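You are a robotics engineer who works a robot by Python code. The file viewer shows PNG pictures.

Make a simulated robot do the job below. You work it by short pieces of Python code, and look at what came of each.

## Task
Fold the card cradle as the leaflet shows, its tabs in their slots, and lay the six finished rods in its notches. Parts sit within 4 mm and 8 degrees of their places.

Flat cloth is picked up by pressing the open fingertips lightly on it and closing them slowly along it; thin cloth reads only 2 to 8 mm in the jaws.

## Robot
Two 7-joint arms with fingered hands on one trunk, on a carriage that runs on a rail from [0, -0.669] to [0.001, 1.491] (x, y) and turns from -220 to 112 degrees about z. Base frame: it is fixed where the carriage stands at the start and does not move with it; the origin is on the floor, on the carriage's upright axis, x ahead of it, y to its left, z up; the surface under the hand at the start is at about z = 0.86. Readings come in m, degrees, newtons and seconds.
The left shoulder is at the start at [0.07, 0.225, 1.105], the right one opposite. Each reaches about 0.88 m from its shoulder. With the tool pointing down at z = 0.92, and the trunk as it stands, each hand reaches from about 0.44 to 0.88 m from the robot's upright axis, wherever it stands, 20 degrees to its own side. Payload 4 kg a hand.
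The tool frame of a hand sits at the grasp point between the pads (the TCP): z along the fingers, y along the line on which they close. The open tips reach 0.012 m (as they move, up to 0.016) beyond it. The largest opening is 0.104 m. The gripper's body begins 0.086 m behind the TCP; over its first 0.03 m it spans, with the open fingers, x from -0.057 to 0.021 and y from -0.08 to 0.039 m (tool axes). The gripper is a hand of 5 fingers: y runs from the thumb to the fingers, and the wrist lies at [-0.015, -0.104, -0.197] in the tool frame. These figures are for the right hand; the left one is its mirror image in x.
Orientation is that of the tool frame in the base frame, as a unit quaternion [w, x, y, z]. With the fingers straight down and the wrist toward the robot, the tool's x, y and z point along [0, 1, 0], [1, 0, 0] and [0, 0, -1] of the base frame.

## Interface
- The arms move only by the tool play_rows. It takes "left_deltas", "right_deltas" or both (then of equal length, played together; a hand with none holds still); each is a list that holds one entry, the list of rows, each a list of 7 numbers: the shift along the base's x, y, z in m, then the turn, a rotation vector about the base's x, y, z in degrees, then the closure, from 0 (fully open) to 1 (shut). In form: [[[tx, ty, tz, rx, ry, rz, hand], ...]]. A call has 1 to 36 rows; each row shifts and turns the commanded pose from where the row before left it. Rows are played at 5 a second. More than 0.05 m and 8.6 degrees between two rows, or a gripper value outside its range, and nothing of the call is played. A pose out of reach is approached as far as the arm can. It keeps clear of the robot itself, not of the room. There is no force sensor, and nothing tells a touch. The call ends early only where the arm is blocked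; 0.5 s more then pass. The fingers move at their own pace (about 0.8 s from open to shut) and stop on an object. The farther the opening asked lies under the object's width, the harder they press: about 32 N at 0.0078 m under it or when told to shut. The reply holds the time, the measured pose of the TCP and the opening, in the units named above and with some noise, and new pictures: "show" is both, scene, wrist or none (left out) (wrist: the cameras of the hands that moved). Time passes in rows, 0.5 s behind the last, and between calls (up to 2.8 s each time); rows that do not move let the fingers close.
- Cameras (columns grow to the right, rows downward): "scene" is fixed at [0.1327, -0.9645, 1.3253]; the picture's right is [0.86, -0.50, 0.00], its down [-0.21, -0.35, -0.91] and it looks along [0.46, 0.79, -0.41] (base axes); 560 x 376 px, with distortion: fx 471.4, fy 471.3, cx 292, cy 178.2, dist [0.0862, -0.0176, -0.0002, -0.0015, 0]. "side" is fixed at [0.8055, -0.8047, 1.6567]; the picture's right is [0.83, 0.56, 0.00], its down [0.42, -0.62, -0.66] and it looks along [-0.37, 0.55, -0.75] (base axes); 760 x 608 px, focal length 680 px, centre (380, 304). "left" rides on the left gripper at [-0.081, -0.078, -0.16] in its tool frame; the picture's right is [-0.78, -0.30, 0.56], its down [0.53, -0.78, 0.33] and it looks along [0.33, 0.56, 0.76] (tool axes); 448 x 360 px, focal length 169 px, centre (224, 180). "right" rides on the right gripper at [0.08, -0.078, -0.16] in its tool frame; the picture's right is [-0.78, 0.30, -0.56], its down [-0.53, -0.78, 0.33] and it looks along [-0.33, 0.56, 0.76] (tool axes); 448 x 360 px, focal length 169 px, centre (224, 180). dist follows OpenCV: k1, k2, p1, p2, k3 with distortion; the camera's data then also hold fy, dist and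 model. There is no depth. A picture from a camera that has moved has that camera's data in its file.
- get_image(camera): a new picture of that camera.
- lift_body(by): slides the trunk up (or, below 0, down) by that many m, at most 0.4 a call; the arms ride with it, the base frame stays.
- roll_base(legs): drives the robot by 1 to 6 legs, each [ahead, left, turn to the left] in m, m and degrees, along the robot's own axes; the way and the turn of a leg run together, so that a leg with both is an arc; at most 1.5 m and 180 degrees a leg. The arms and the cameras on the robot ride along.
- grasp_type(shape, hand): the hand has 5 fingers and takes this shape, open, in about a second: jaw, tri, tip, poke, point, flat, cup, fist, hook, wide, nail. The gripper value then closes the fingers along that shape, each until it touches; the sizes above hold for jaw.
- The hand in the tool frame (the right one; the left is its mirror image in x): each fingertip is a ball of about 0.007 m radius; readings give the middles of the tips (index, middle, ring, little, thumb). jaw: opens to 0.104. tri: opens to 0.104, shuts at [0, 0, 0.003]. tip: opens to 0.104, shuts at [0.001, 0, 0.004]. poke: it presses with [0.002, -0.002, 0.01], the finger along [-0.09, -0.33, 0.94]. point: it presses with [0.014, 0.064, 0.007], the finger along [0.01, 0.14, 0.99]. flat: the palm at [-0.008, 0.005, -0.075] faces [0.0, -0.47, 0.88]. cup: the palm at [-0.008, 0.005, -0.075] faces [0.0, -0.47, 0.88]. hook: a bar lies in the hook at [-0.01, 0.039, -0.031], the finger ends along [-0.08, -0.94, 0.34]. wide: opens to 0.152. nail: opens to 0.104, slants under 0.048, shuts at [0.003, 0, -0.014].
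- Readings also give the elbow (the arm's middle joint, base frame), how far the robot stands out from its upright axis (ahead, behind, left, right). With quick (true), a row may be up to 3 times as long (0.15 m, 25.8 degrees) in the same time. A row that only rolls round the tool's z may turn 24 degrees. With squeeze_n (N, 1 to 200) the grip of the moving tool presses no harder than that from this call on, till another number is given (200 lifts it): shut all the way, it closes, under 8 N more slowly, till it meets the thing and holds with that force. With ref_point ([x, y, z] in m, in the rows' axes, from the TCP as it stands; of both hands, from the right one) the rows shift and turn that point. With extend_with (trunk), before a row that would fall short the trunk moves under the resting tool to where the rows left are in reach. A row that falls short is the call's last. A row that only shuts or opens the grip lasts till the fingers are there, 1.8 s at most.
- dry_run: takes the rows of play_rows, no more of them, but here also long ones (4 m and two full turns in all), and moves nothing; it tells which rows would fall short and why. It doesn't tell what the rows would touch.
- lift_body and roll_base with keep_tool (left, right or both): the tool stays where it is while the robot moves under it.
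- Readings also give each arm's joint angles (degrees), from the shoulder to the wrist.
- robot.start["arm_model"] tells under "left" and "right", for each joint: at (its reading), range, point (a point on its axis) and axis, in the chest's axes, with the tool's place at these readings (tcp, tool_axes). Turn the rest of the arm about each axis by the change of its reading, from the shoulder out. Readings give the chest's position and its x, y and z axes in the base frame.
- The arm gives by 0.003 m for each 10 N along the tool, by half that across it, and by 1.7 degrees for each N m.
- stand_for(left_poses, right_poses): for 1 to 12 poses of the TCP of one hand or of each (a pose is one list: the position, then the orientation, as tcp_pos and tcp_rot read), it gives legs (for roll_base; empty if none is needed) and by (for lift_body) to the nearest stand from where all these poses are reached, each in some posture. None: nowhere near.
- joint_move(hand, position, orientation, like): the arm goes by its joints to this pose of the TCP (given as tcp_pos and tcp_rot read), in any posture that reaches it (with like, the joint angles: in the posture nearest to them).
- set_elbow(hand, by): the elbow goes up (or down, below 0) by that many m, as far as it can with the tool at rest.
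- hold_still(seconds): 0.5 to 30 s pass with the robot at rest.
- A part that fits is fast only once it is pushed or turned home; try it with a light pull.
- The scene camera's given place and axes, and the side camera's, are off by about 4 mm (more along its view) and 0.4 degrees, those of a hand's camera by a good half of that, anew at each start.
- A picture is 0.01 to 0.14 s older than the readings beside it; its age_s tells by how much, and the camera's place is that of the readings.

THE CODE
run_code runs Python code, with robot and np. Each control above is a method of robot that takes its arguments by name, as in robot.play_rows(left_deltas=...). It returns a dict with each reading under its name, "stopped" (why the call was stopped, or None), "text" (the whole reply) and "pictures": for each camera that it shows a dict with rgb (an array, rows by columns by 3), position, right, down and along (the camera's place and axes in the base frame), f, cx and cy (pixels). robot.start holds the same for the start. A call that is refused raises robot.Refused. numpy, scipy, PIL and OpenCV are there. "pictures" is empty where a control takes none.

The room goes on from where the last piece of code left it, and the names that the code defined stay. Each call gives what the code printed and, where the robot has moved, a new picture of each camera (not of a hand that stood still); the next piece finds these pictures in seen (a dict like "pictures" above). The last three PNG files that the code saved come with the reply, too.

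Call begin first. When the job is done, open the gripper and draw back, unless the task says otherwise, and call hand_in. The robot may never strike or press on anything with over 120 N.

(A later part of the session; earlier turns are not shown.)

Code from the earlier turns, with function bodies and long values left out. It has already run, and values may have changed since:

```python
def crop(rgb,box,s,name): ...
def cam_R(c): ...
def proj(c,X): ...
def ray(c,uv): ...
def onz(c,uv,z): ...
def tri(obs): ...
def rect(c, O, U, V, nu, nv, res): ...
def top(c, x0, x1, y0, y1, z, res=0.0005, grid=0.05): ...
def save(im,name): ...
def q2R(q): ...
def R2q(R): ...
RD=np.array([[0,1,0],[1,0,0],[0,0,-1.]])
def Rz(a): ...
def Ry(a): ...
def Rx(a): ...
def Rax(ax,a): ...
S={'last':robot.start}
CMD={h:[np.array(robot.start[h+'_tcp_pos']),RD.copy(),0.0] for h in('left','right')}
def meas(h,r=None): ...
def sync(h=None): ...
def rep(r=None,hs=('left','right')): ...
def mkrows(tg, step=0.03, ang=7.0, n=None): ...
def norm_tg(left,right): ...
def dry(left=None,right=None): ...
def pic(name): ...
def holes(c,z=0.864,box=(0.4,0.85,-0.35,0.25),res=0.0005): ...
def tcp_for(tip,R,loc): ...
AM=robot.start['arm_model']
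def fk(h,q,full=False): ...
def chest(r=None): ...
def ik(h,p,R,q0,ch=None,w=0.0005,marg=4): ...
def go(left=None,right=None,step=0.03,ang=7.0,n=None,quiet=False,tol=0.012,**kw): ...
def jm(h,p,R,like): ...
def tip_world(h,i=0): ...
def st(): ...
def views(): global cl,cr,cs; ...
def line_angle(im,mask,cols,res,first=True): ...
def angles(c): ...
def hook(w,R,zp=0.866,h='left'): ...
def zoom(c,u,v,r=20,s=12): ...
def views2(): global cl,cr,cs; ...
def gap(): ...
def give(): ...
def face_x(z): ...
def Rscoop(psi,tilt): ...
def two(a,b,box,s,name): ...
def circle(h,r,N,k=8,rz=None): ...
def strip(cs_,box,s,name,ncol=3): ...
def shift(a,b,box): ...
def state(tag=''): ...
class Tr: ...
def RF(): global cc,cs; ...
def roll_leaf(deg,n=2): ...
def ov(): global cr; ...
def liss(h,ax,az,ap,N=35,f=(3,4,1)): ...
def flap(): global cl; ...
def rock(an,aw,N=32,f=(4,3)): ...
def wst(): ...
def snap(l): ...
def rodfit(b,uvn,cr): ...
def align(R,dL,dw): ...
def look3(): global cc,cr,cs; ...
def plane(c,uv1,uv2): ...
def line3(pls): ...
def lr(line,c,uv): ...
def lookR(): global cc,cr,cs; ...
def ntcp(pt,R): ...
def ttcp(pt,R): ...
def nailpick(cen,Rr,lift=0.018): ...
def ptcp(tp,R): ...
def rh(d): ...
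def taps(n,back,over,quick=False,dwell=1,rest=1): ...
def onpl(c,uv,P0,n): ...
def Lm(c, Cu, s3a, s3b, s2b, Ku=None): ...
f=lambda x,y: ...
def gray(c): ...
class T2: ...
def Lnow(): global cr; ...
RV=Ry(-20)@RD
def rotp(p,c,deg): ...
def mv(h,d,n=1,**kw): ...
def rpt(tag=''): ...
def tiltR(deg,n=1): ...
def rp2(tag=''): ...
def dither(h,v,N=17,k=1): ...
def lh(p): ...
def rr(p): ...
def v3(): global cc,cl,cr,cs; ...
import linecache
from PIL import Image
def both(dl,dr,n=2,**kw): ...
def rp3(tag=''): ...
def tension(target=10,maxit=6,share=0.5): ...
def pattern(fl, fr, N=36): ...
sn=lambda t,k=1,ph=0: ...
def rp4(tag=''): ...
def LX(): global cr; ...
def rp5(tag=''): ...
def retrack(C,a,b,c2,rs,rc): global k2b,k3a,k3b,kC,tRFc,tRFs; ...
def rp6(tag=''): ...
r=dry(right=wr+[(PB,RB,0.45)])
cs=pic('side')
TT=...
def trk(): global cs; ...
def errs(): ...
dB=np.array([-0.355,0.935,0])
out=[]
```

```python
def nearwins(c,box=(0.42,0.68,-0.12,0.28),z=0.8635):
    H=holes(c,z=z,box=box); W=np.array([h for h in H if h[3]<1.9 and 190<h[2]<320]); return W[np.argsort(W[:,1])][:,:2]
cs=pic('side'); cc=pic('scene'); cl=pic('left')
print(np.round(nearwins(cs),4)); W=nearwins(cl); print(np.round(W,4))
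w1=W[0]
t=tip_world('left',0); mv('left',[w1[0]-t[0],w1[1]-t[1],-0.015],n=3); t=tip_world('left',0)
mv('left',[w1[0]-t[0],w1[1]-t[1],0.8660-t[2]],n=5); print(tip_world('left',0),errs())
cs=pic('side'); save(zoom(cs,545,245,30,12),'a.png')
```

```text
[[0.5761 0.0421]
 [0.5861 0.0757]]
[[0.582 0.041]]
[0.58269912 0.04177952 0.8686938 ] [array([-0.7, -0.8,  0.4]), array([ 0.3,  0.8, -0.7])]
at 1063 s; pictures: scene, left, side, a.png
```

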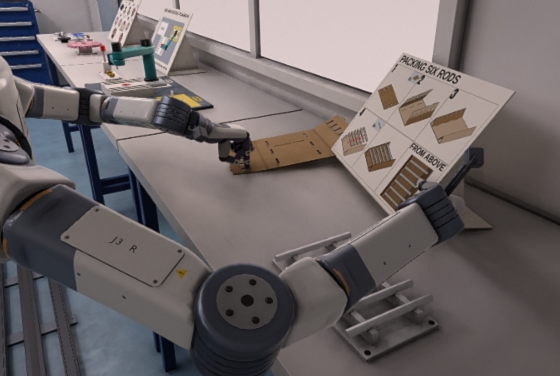

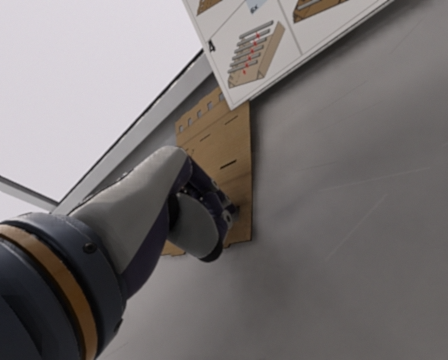

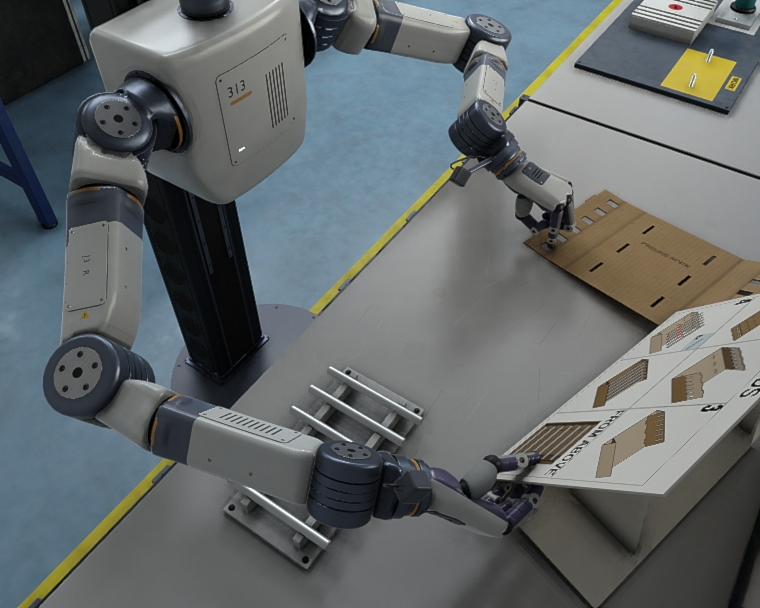

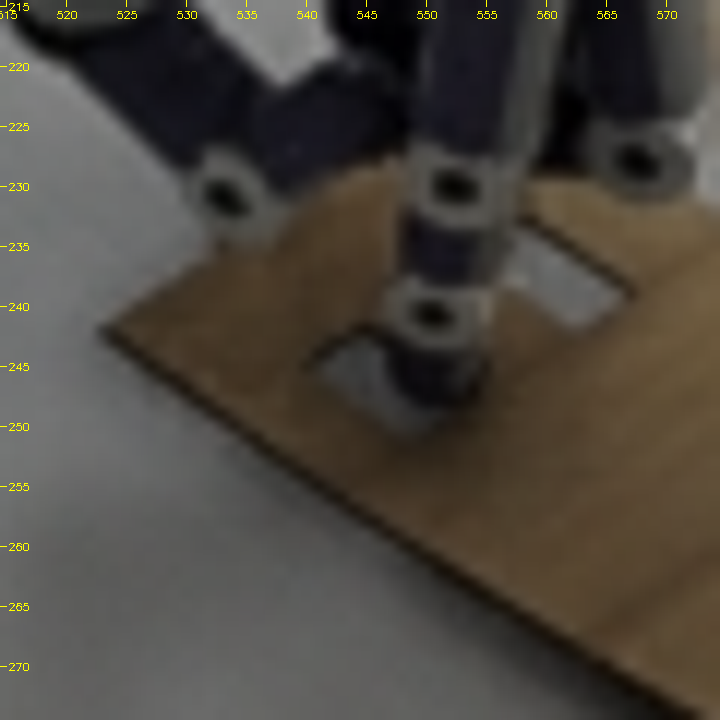

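```python
mv('left',[-0.008,-0.002,-0.001],n=3); print(tip_world('left',0),errs())
pl0,Rl0,gl=CMD['left']; pr0,Rr0,gr=CMD['right']
C0=np.array([0.795,-0.005,0]); C1=np.array([0.742,0.0,0])
wl=[];wr=[]
for s in np.linspace(0,1,5)[1:]:
    Q=Rz(16*s); Cs=C0+(C1-C0)*s
    wl.append((Cs+Q@(pl0-C0),Rl0,gl)); wr.append((Cs+Q@(pr0-C0),Q@Rr0,gr))
r=dry(left=wl,right=wr); assert 'every row is in reach' in r['text']
go(left=wl,right=wr,step=0.005,ang=1.5); print(tip_world('left',0))
cs=pic('side'); print(np.round(nearwins(cs),4))
```

```text
[0.57988313 0.04238893 0.86849871] [array([-0.8,  0.5,  1.6]), array([ 0.3,  0.9, -0.4])]
right hand would fall short: row 4 (row 4: the arm is stretched; short by 0.008 m and 2.0 degrees; no clear posture reaches the last pose from here; it does with the tool turned by [5.0, 0.0, -30.0] degrees about the base axes; with extend_with the robot looks for a place from which the rows are in reach)
left fingertips at the last pose, as now bent (base frame): [[0.522, -0.016, 0.866], [0.495, -0.006, 0.911], [0.489, 0.01, 0.917], [0.485, 0.022, 0.923], [0.498, -0.021, 0.906]]
right fingertips at the last pose, as now bent (base frame): [[0.807, -0.385, 0.958], [0.798, -0.384, 0.944], [0.788, -0.387, 0.932], [0.778, -0.399, 0.918], [0.795, -0.386, 0.96]]
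Traceback (most recent call last):
  File "code204", line 8, in <module>
    r=dry(left=wl,right=wr); assert 'every row is in reach' in r['text']
                                    ^^^^^^^^^^^^^^^^^^^^^^^^^^^^^^^^^^^^
AssertionError
at 1064 s; pictures: scene, left, side
```

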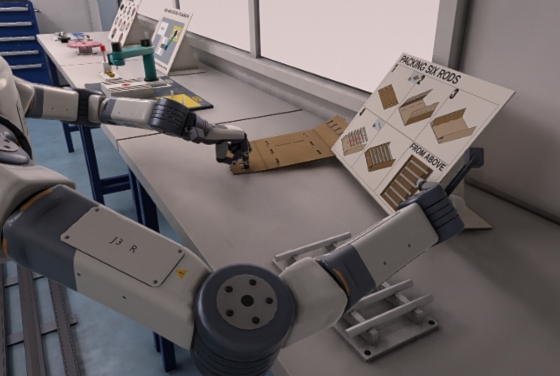

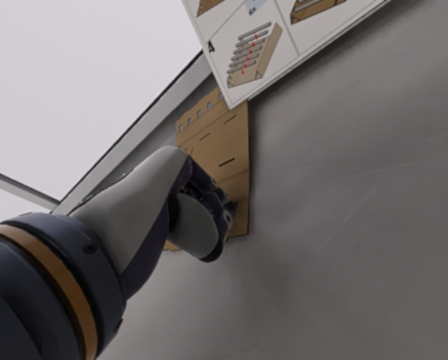

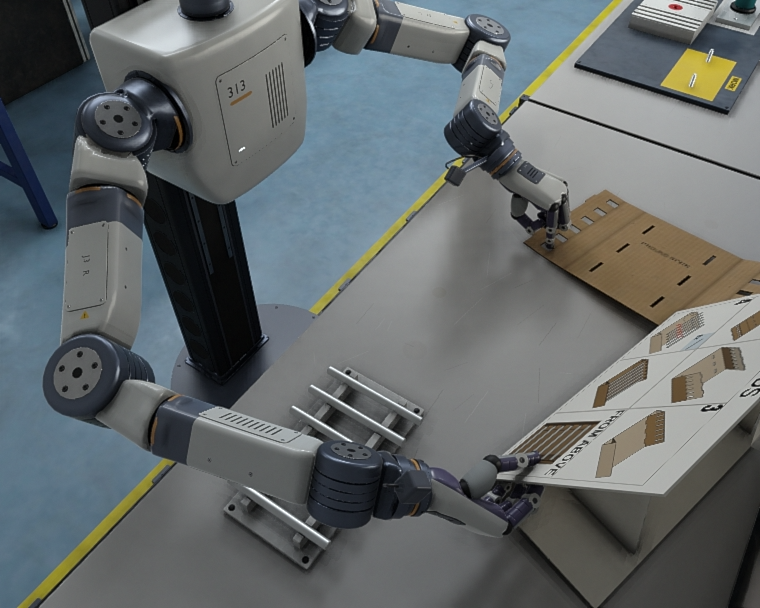

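```python
C1=np.array([0.725,0.0,0])
wl=[];wr=[]
for s in np.linspace(0,1,5)[1:]:
    Q=Rz(16*s); Cs=C0+(C1-C0)*s
    wl.append((Cs+Q@(pl0-C0),Rl0,gl)); wr.append((Cs+Q@(pr0-C0),Rz(10*s)@Rr0,gr))
r=dry(left=wl,right=wr); assert 'every row is in reach' in r['text']
go(left=wl,right=wr,step=0.005,ang=1.5); print(tip_world('left',0))
cs=pic('side'); print(np.round(nearwins(cs),4))
```

```text
every row is in reach
left fingertips at the last pose, as now bent (base frame): [[0.505, -0.016, 0.866], [0.478, -0.006, 0.911], [0.472, 0.01, 0.917], [0.468, 0.022, 0.923], [0.481, -0.021, 0.906]]
right fingertips at the last pose, as now bent (base frame): [[0.79, -0.385, 0.958], [0.782, -0.384, 0.944], [0.771, -0.386, 0.932], [0.76, -0.397, 0.918], [0.778, -0.386, 0.96]]
left p [ 0.4983 -0.0147  0.8676] err mm [-0.7  0.3 -2. ] rot err [-0.1  0.  -0.1] w 0.0 q [55.3, 43.4, -73.0, 134.7, 9.9, -92.0, 77.9] elb [0.2873, 0.3127, 0.962]
right p [ 0.7797 -0.3873  0.9581] err mm [-1.   0.6 -0.6] rot err [-0.2 -0.1  0.3] w 0.0018 q [67.4, 33.7, -47.5, 37.5, 120.3, -58.0, 43.9] elb [0.3437, -0.5307, 1.0054]
t 1068.2 stopped None chest [-0.0005, -0.1315, 1.1056]
[ 0.5000638  -0.01680545  0.86537153]
[[0.5029 0.1587]]
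at 1068 s; pictures: scene, right, left, side
```

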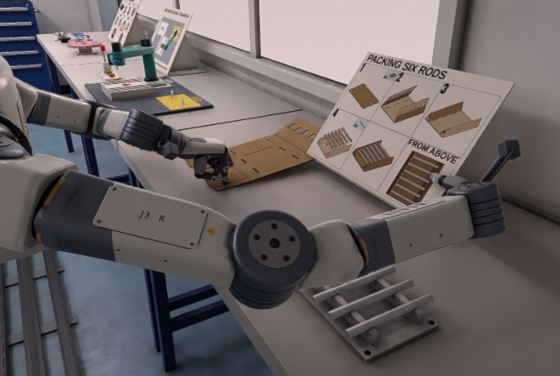

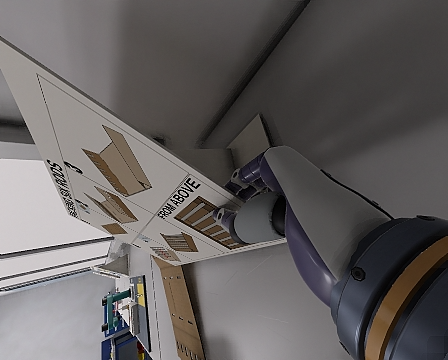

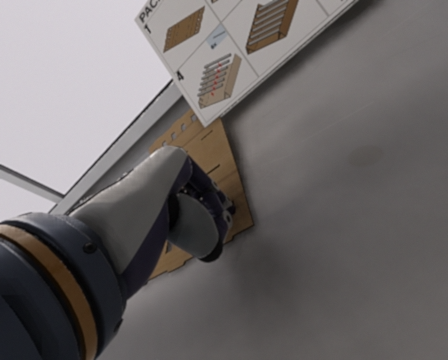

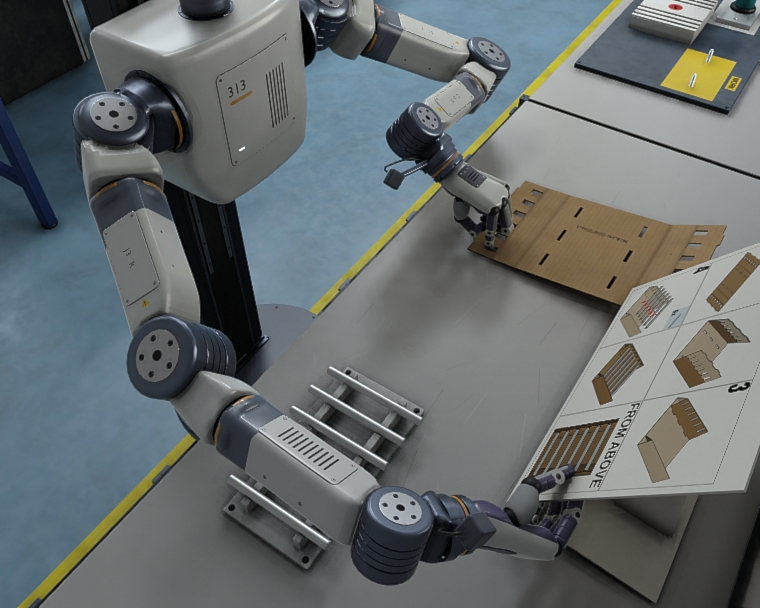

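```python
mv('left',[0,0,0.03],n=4); go(left=([0.52,0.20,1.0],RV,0),step=0.03,quiet=True)
pr0,Rr0,gr=CMD['right']; piv=np.array([0.915,0,0.86])
Q=Ry(6)
w=(piv+Q@(pr0-piv)+[-0.008,0,0],Q@Rr0,1.0)
r=dry(right=[w]); assert 'every row is in reach' in r['text']
go(right=w,step=0.004,ang=1.2)
for psi in (-50,-60,-70,-90):
  for tilt in (25,35):
    R=Rscoop(psi,tilt); out=[ik('left',[0.52,0.17,0.89],R,q0) for q0 in ([68.5,8.7,-24,43,44,-92,133],[70,20,-60,80,40,-60,30],[65,27,-45,100,20,-90,130],[65,27,-45,64,120,-70,-120])]
    out.sort(key=lambda o:o[1]+o[2]); print(psi,tilt,out[0])
print(AM['left']['range'])
cs=pic('side'); cc=pic('scene'); crop(cc['rgb'],(170,100,380,200),6,'b.png'); crop(cs['rgb'],(440,160,760,340),4,'a.png')
```

```text
every row is in reach
right fingertips at the last pose, as now bent (base frame): [[0.794, -0.385, 0.972], [0.783, -0.384, 0.959], [0.771, -0.385, 0.946], [0.759, -0.397, 0.935], [0.781, -0.385, 0.975]]
right p [ 0.7831 -0.3861  0.9713] err mm [-0.6  1.8 -0.9] rot err [-0.1 -0.   0.2] w 0.0018 q [71.7, 33.0, -50.4, 35.0, 117.9, -61.7, 51.4] elb [0.3534, -0.5287, 1.0244]
t 1073.2 stopped None chest [-0.0007, -0.132, 1.1055]
-50 25 (array([ 19.3,  50. ,  -1.2, 114. ,  72.3, -96.9, 156.9]), np.float64(0.0), np.float64(0.0), array([0.161, 0.353, 0.905]))
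-50 35 (array([  28.9,   49.5,   -9.6,  112.3,   69.2, -106.8,  160.8]), np.float64(0.0), np.float64(0.0), array([0.195, 0.349, 0.919]))
-60 25 (array([ 22.7,  54.3,  -6.2, 109. ,  79.5, -94.7, 146.3]), np.float64(0.0), np.float64(0.0), array([0.165, 0.368, 0.929]))
-60 35 (array([  32.7,   55.1,  -16.4,  108.6,   76.2, -101.9,  151.1]), np.float64(0.0), np.float64(0.0), array([0.193, 0.369, 0.948]))
-70 25 (array([  26.3,   51.3,   -6.4,  103.7,   80.9, -100.5,  134.5]), np.float64(0.0), np.float64(0.0), array([0.182, 0.357, 0.922]))
-70 35 (array([  33.9,   51.8,  -14.4,  104.6,   76. , -106.6,  138.9]), np.float64(0.0), np.float64(0.0), array([0.205, 0.357, 0.938]))
-90 25 (array([  36.5,   51.1,  -15.8,   92.4,   85.9, -106.2,  113.2]), np.float64(0.0), np.float64(0.0), array([0.214, 0.354, 0.942]))
-90 35 (array([  40.2,   50. ,  -18.9,   96.1,   78.1, -111. ,  116.8]), np.float64(0.0), np.float64(0.0), array([0.228, 0.349, 0.947]))
[[-66.0, 170.0], [-23.0, 147.0], [-147.0, 147.0], [2.0, 144.0], [-164.0, 164.0], [-115.0, 115.0], [-172.0, 172.0]]
at 1073 s; pictures: scene, right, left, side, b.png, a.png
```

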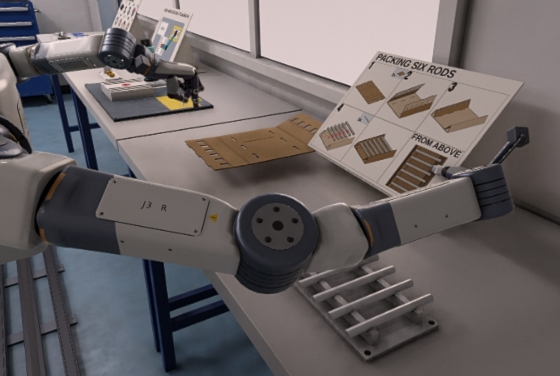

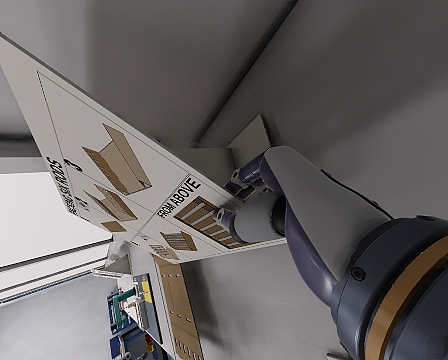

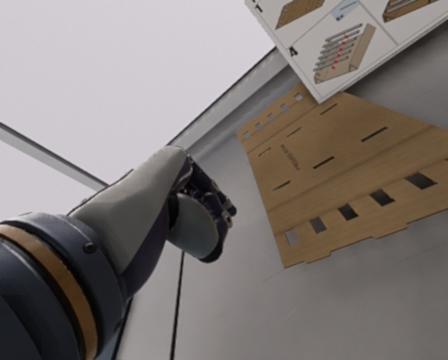

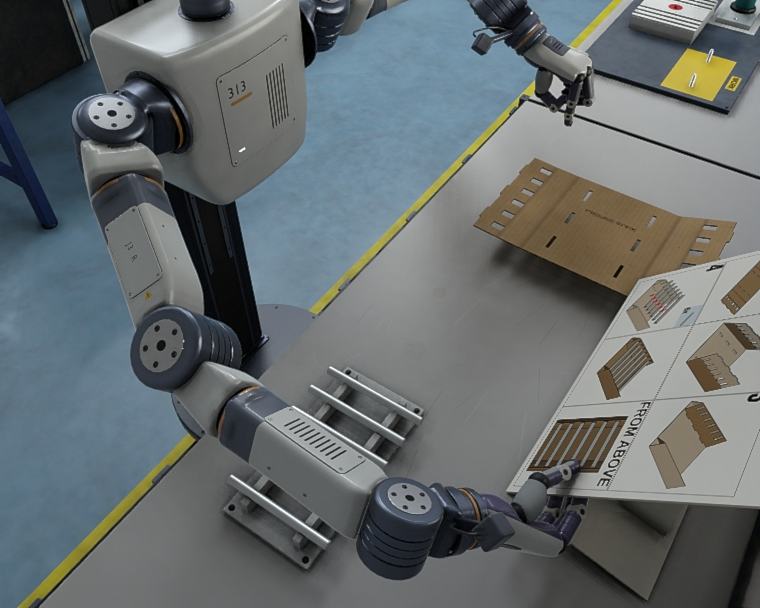

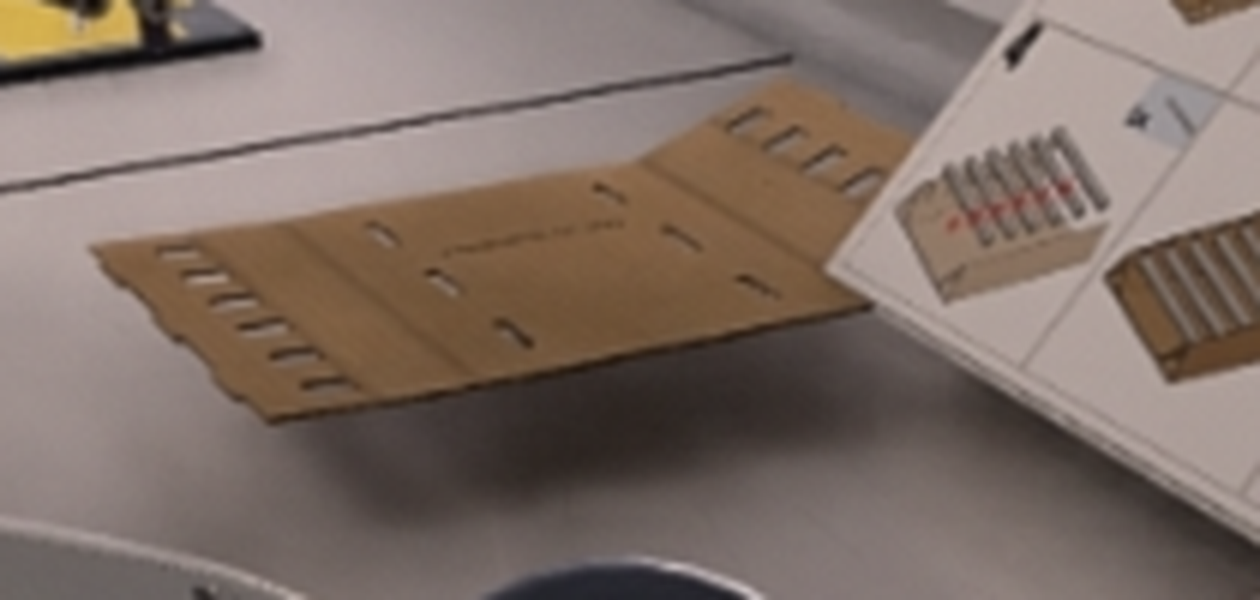

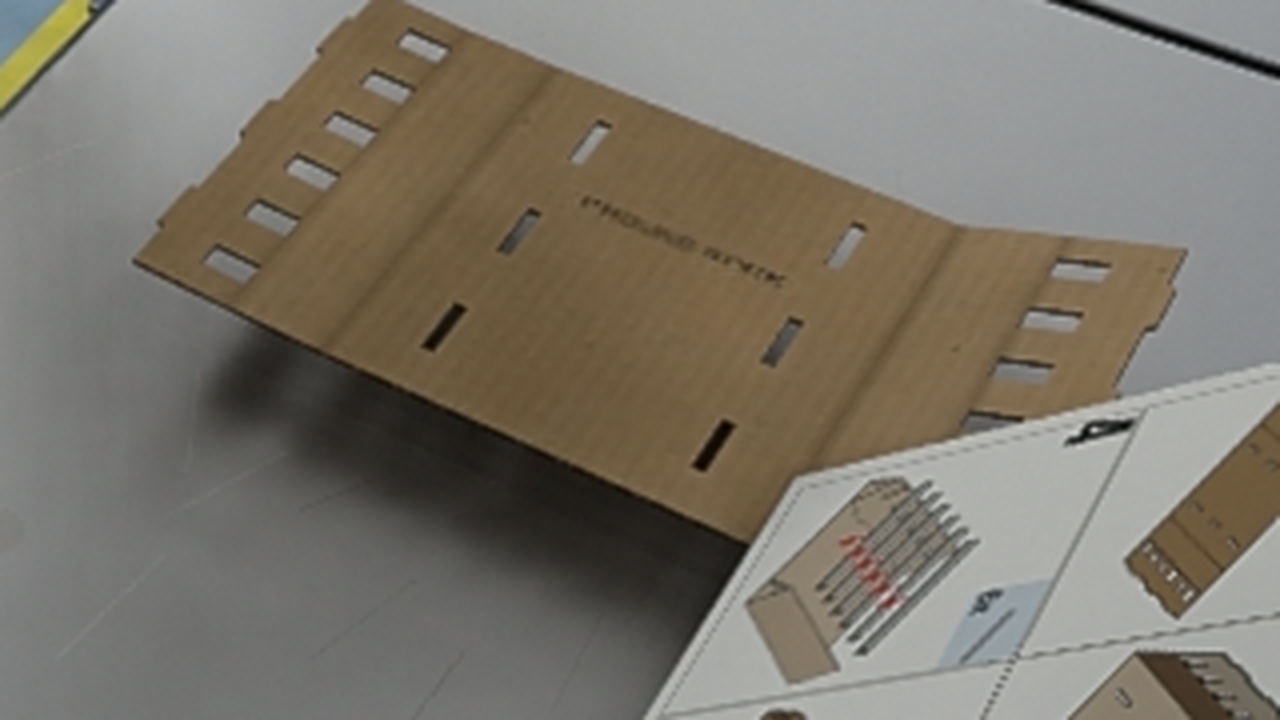

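```python
for n,a,b in [('FL',(535,158),(185,141)),('NL',(580,177.3),(218,137)),('NRt',(522,247.5),(250,164)),('FR',(473,225),(215,170)),('EL',(679.5,216.5),(276.5,127)),('C',(638.5,279.3),(307.7,144.5))]:
    X,e=tri([(cs,a),(cc,b)]); print(n,np.round(X,4),np.round(e,1).tolist())
RSc=Rscoop(-70,28)
q=ik('left',[0.52,0.25,0.95],RSc,[26,51,-6,103,81,-100,134]); print(q)
q2=ik('left',[0.56,0.165,0.95],RSc,q[0]); print(q2)
jm('left',[0.52,0.25,0.96],RSc,q[0])
```

```text
FL [0.4766 0.1872 0.9092] [[0.2, 1.7], [-0.8, -0.9]]
NL [0.5656 0.1827 0.9067] [[0.2, 2.0], [-0.9, -1.0]]
NRt [ 0.5585 -0.0326  0.9056] [[0.1, 1.6], [-0.7, -0.8]]
FR [ 0.471  -0.0348  0.9104] [[0.2, 1.9], [-0.9, -1.0]]
EL [0.7428 0.1781 0.9069] [[0.1, 1.7], [-0.7, -0.7]]
C [ 0.7363 -0.0023  0.9113] [[0.1, 1.3], [-0.5, -0.6]]
(array([  35. ,   57.8,   -4.6,   94.4,   85.2, -109.5,  128. ]), np.float64(0.0), np.float64(0.0), array([0.19 , 0.38 , 0.967]))
(array([  44.4,   47.2,  -14. ,   95.8,   78.7, -109.8,  137.4]), np.float64(0.0), np.float64(0.0), array([0.247, 0.339, 0.952]))
left p [0.5208 0.2497 0.9599] err mm [ 0.8 -0.3 -0.1] rot err [0.2 0.2 0.2] w 0.0 q [44.7, 70.9, -25.8, 94.4, 97.9, -96.3, 128.4] elb [0.1684, 0.4111, 1.0325]
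t 1075.3 stopped None chest [-0.0002, -0.1315, 1.1064]
at 1075 s; pictures: scene, left, side
```

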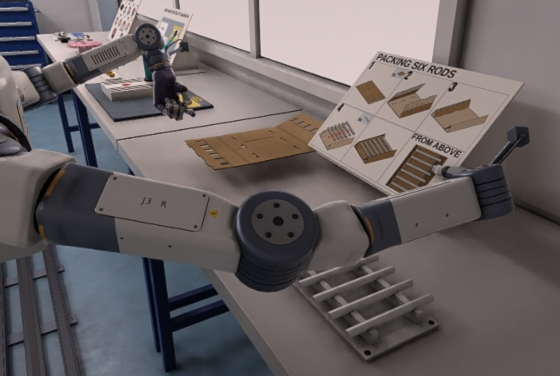

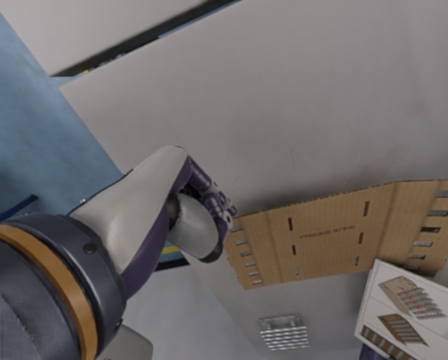

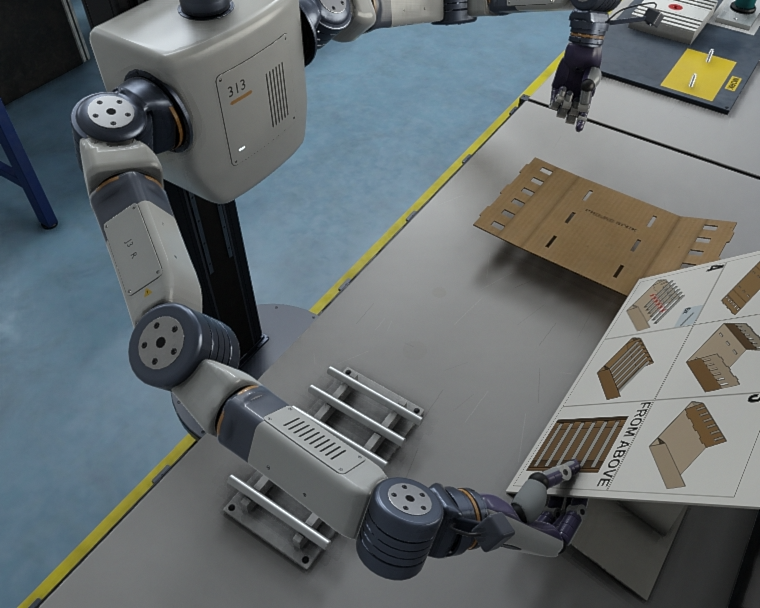

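```python
tL=np.array(S['last']['left_fingertips'][0]); print(tL)
def arcp(cx,cz,th,r=0.031,off=0.009):
    t=np.radians(th); return cx-r*np.cos(t)-off*np.sin(t), cz+r*np.sin(t)-off*np.cos(t)
def LP(x,y,z,R=None): R=RSc if R is None else R; return (tcp_for([x,y,z],R,tL),R,0)
w=[LP(0.525,0.215,0.889),LP(0.535,0.170,0.889)]
path=[LP(arcp(0.565,0.905,th)[0],0.170,arcp(0.565,0.905,th)[1]) for th in range(0,131,10)]
r=dry(left=w+path); assert 'every row is in reach' in r['text']
go(left=w,step=0.012); print(tip_world('left',0))
c0=pic('scene')
go(left=path[:7],step=0.006); print(tip_world('left',0))
cc=pic('scene'); two(c0,cc,(170,90,330,190),4.5,'a.png')
```

```text
[-0.0031 -0.0026  0.002 ]
every row is in reach
left fingertips at the last pose, as now bent (base frame): [[0.578, 0.17, 0.934], [0.552, 0.206, 0.959], [0.535, 0.206, 0.965], [0.522, 0.207, 0.97], [0.568, 0.206, 0.956]]
left p [0.53   0.1713 0.8875] err mm [-1.1 -0.4 -0.1] rot err [0.3 0.  0.1] w 0.0 q [39.6, 64.0, -30.5, 101.6, 89.8, -87.4, 136.3] elb [0.1819, 0.3942, 0.9964]
t 1078.0 stopped None chest [-0.0001, -0.1313, 1.1063]
[0.53393622 0.16955127 0.88884837]
left p [0.5379 0.172  0.9262] err mm [0.1 0.3 0.2] rot err [ 0.2 -0.   0. ] w 0.0 q [45.2, 62.7, -30.0, 100.5, 91.0, -92.7, 138.1] elb [0.1996, 0.3901, 1.0025]
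t 1080.1 stopped None chest [-0.0005, -0.1311, 1.1063]
[0.54050116 0.1713116  0.9203888 ]
at 1080 s; pictures: scene, left, side, a.png
```

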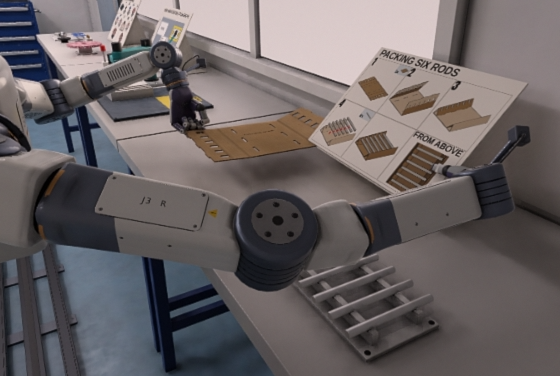

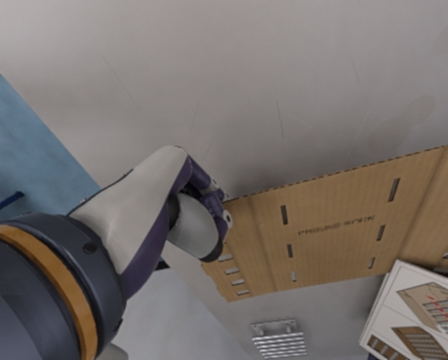

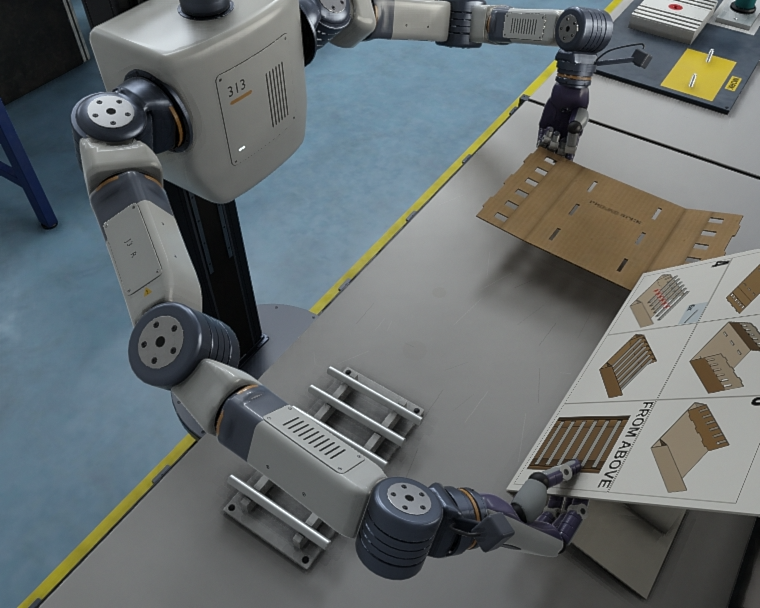

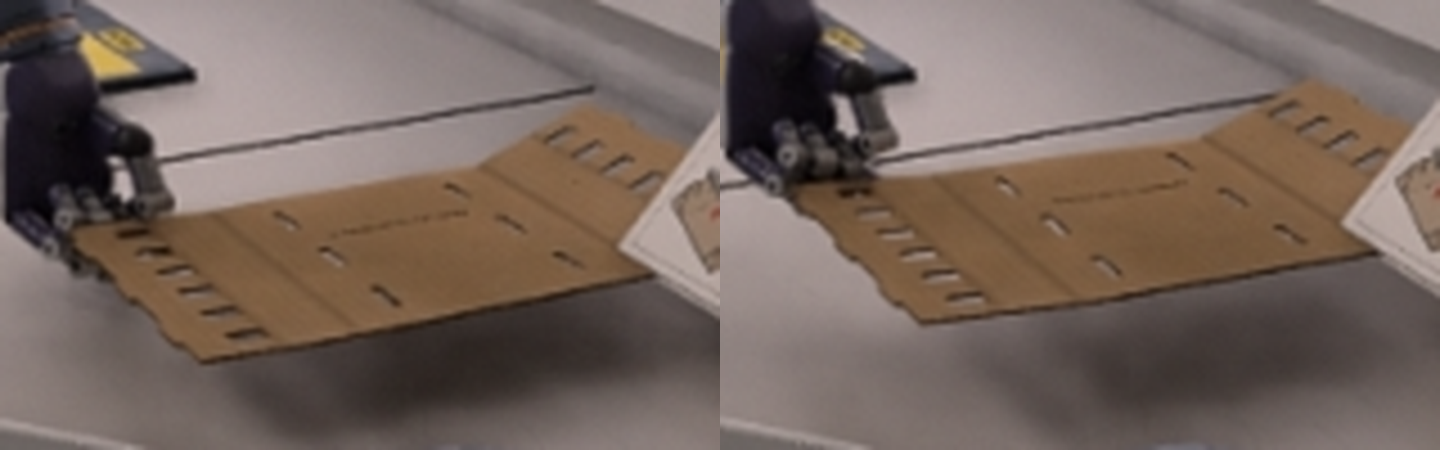

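```python
wr=(pr0+[-0.004,0,0.005],Ry(2)@Rr0,1.0)
go(left=LP(0.533,0.170,0.882),right=wr,n=12); print(tip_world('left',0),[np.round(tip_world('left',i),3) for i in (1,2,3)])
c0=pic('scene')
p,R,g=CMD['right']; go(right=(p,R,0.55),n=5,quiet=True)
go(right=(p-0.06*R[:,2],R,0.55),step=0.012)
cc=pic('scene'); two(c0,cc,(170,90,330,190),4.5,'a.png')
```

```text
left p [0.5297 0.1721 0.8821] err mm [0.6 0.4 1.5] rot err [ 0.3  0.  -0.1] w 0.0 q [38.5, 64.0, -30.4, 101.7, 89.3, -86.7, 136.0] elb [0.1821, 0.3934, 0.9925]
right p [ 0.7764 -0.3874  0.9656] err mm [-0.3  0.5  1.9] rot err [ 0.  -0.1  0.1] w 0.0013 q [68.2, 35.4, -50.6, 40.1, 121.4, -57.4, 47.9] elb [0.3382, -0.5421, 1.0111]
t 1083.3 stopped None chest [0.0007, -0.1319, 1.1062]
[0.53426891 0.17033765 0.88469021] [array([0.508, 0.207, 0.909]), array([0.491, 0.206, 0.915]), array([0.477, 0.207, 0.919])]
right p [ 0.7701 -0.4485  0.9627] err mm [ 1.1 -1.1 -1.6] rot err [-0.   0.2  0.2] w 0.0452 q [71.4, 35.0, -47.7, 27.2, 122.0, -66.9, 40.0] elb [0.3471, -0.5386, 1.0287]
t 1087.9 stopped None chest [0.0008, -0.1322, 1.1062]
at 1088 s; pictures: scene, right, left, side, a.png
```

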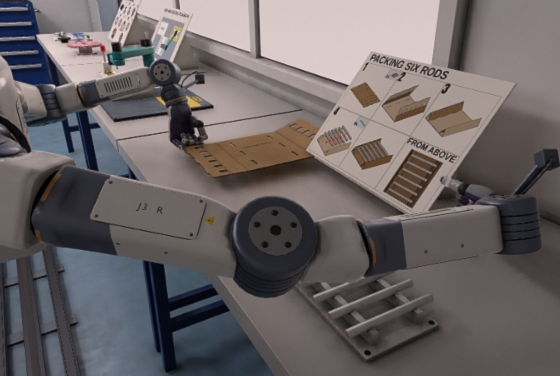

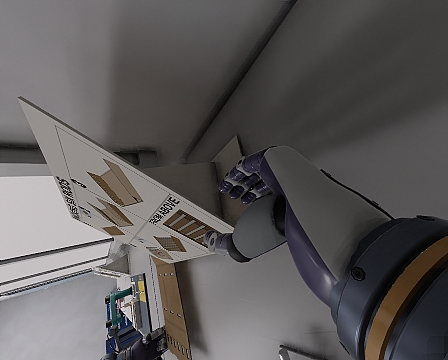

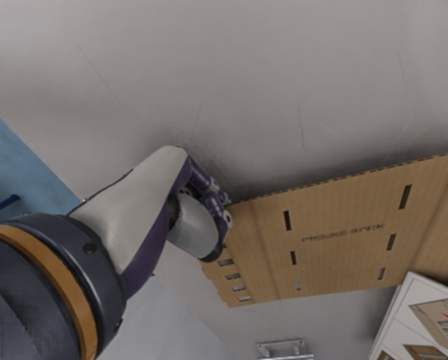

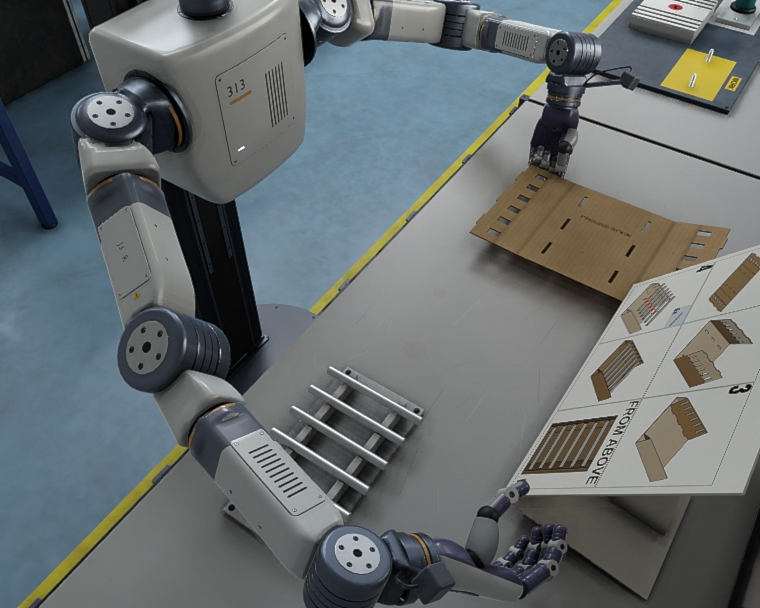

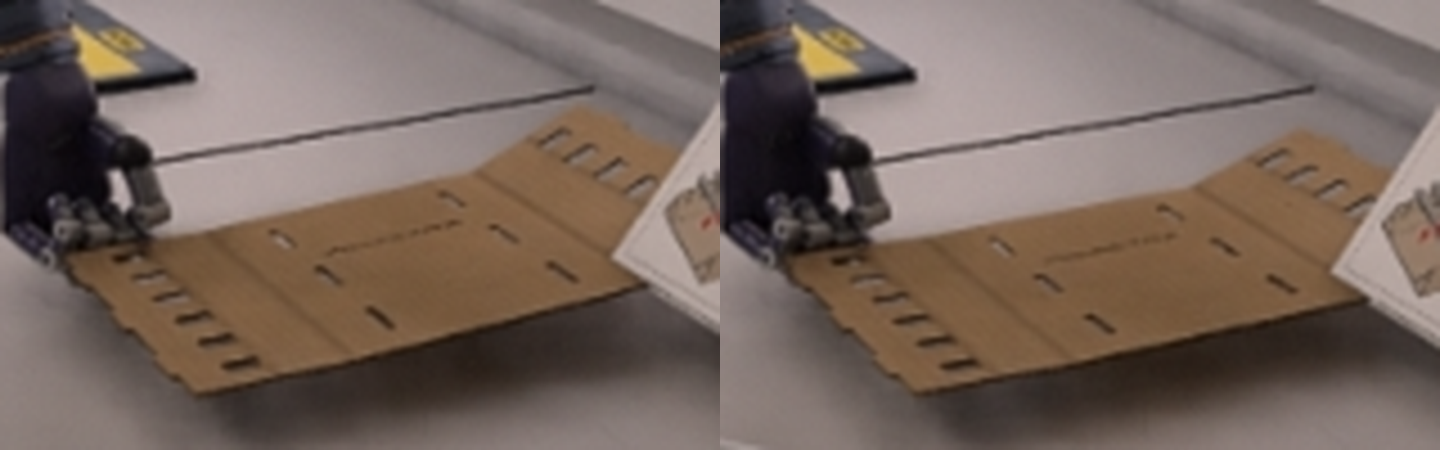

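```python
p,R,g=CMD['right']
RH=Rz(70)@Ry(-20)@RD
go(right=[(p+[-0.08,-0.01,0.05],R,0.55),([0.62,-0.35,1.02],RH,0.55)],step=0.03,quiet=True)
go(right=(None,None,0.0),n=1,quiet=True)
S['last']=robot.grasp_type(shape='poke',hand='right'); tR=np.array(S['last']['right_fingertips'][0]); print(tR)
def RP_(x,y,z,R=None): R=RH if R is None else R; return (tcp_for([x,y,z],R,tR),R,0)
w=[RP_(0.63,-0.1,0.98),RP_(0.64,0.05,0.92)]
r=dry(right=w+[RP_(0.64,0.05,0.87)]); assert 'every row is in reach' in r['text']
go(right=w,step=0.03)
cs=pic('side'); cc=pic('scene'); cr=pic('right'); cl=pic('left')
Image.fromarray(cr['rgb']).resize((1344,1080),Image.LANCZOS).save('c.png')
```

```text
[0.0021 0.0063 0.0048]
every row is in reach
right fingertips at the last pose, as now bent (base frame): [[0.641, 0.052, 0.87], [0.643, 0.024, 0.91], [0.655, 0.012, 0.918], [0.667, 0.003, 0.921], [0.627, 0.036, 0.908]]
right p [0.6403 0.043  0.9212] err mm [ 0.9  0.8 -1.2] rot err [-0.1  0.2 -0.2] w 0.0001 q [71.5, 2.8, -62.5, 64.0, 79.2, -50.0, -21.1] elb [0.396, -0.3545, 1.0042]
t 1104.4 stopped None chest [-0.0016, -0.1318, 1.1043]
at 1104 s; pictures: scene, right, side, c.png
```

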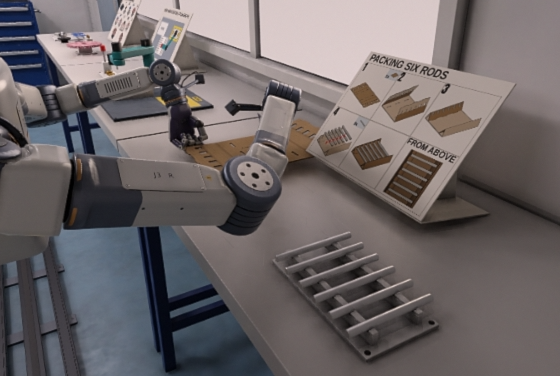

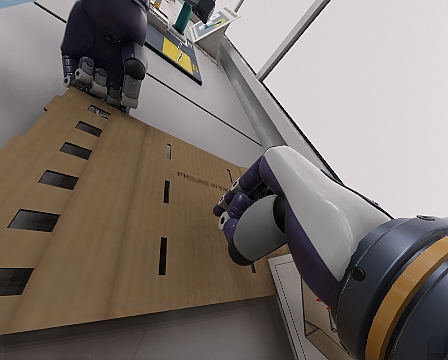

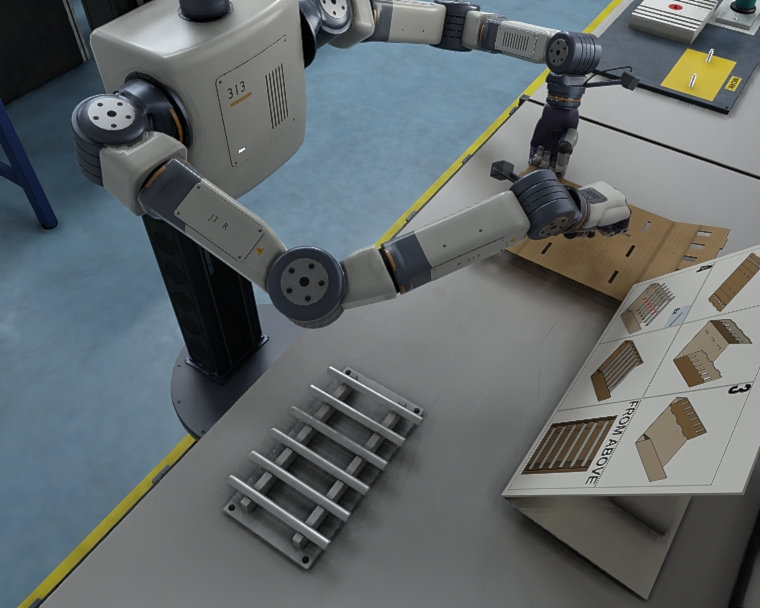

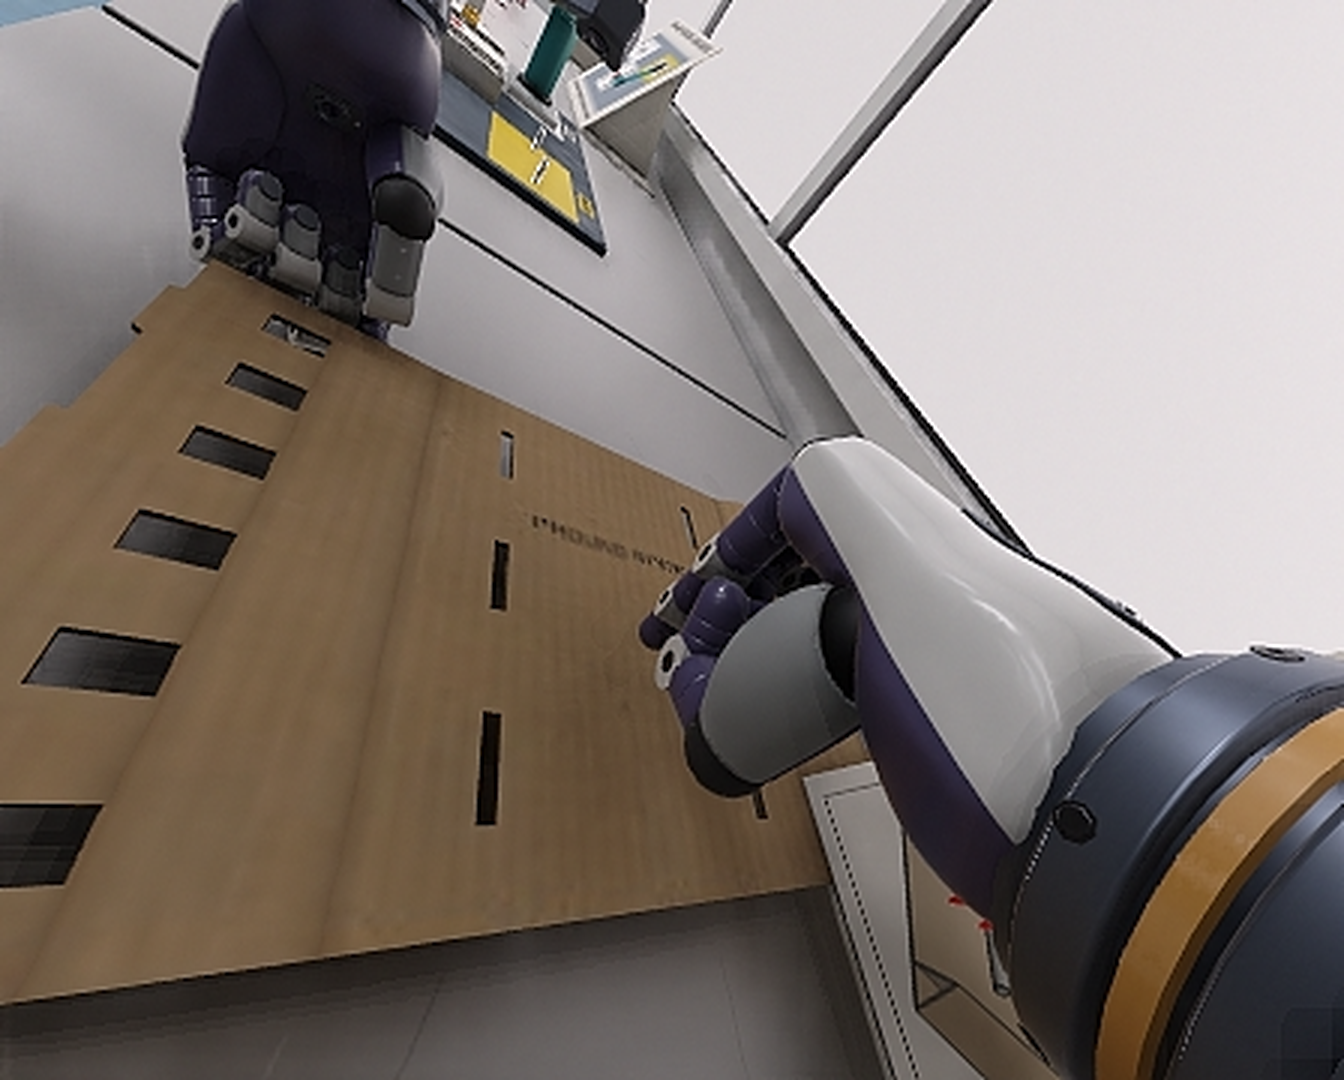

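```python
go(right=RP_(0.64,0.05,0.90),step=0.008,quiet=True)
go(right=RP_(0.64,0.05,0.876),left=LP(0.540,0.170,0.882),n=10); print(tip_world('left',0),tip_world('right',0))
cr=pic('right'); cc=pic('scene'); crop(cr['rgb'],(0,0,300,360),3.5,'c.png'); crop(cc['rgb'],(150,80,330,190),6,'a.png')
```

```text
left p [0.5332 0.1717 0.8827] err mm [-2.9 -0.   2.1] rot err [0.4 0.5 0.2] w 0.0 q [40.0, 63.0, -30.8, 100.5, 89.1, -88.1, 136.3] elb [0.187, 0.3899, 0.9888]
right p [0.6388 0.0436 0.883 ] err mm [-0.6  1.4  4.6] rot err [ 0.1 -0.1 -0.5] w 0.0001 q [67.5, 2.6, -62.9, 62.9, 78.2, -46.8, -24.3] elb [0.3871, -0.3561, 0.9826]
t 1108.3 stopped None chest [-0.0021, -0.1326, 1.1037]
[0.53553228 0.16965659 0.87995501] [0.63852538 0.04971028 0.88101278]
at 1108 s; pictures: scene, right, left, side, c.png, a.png
```

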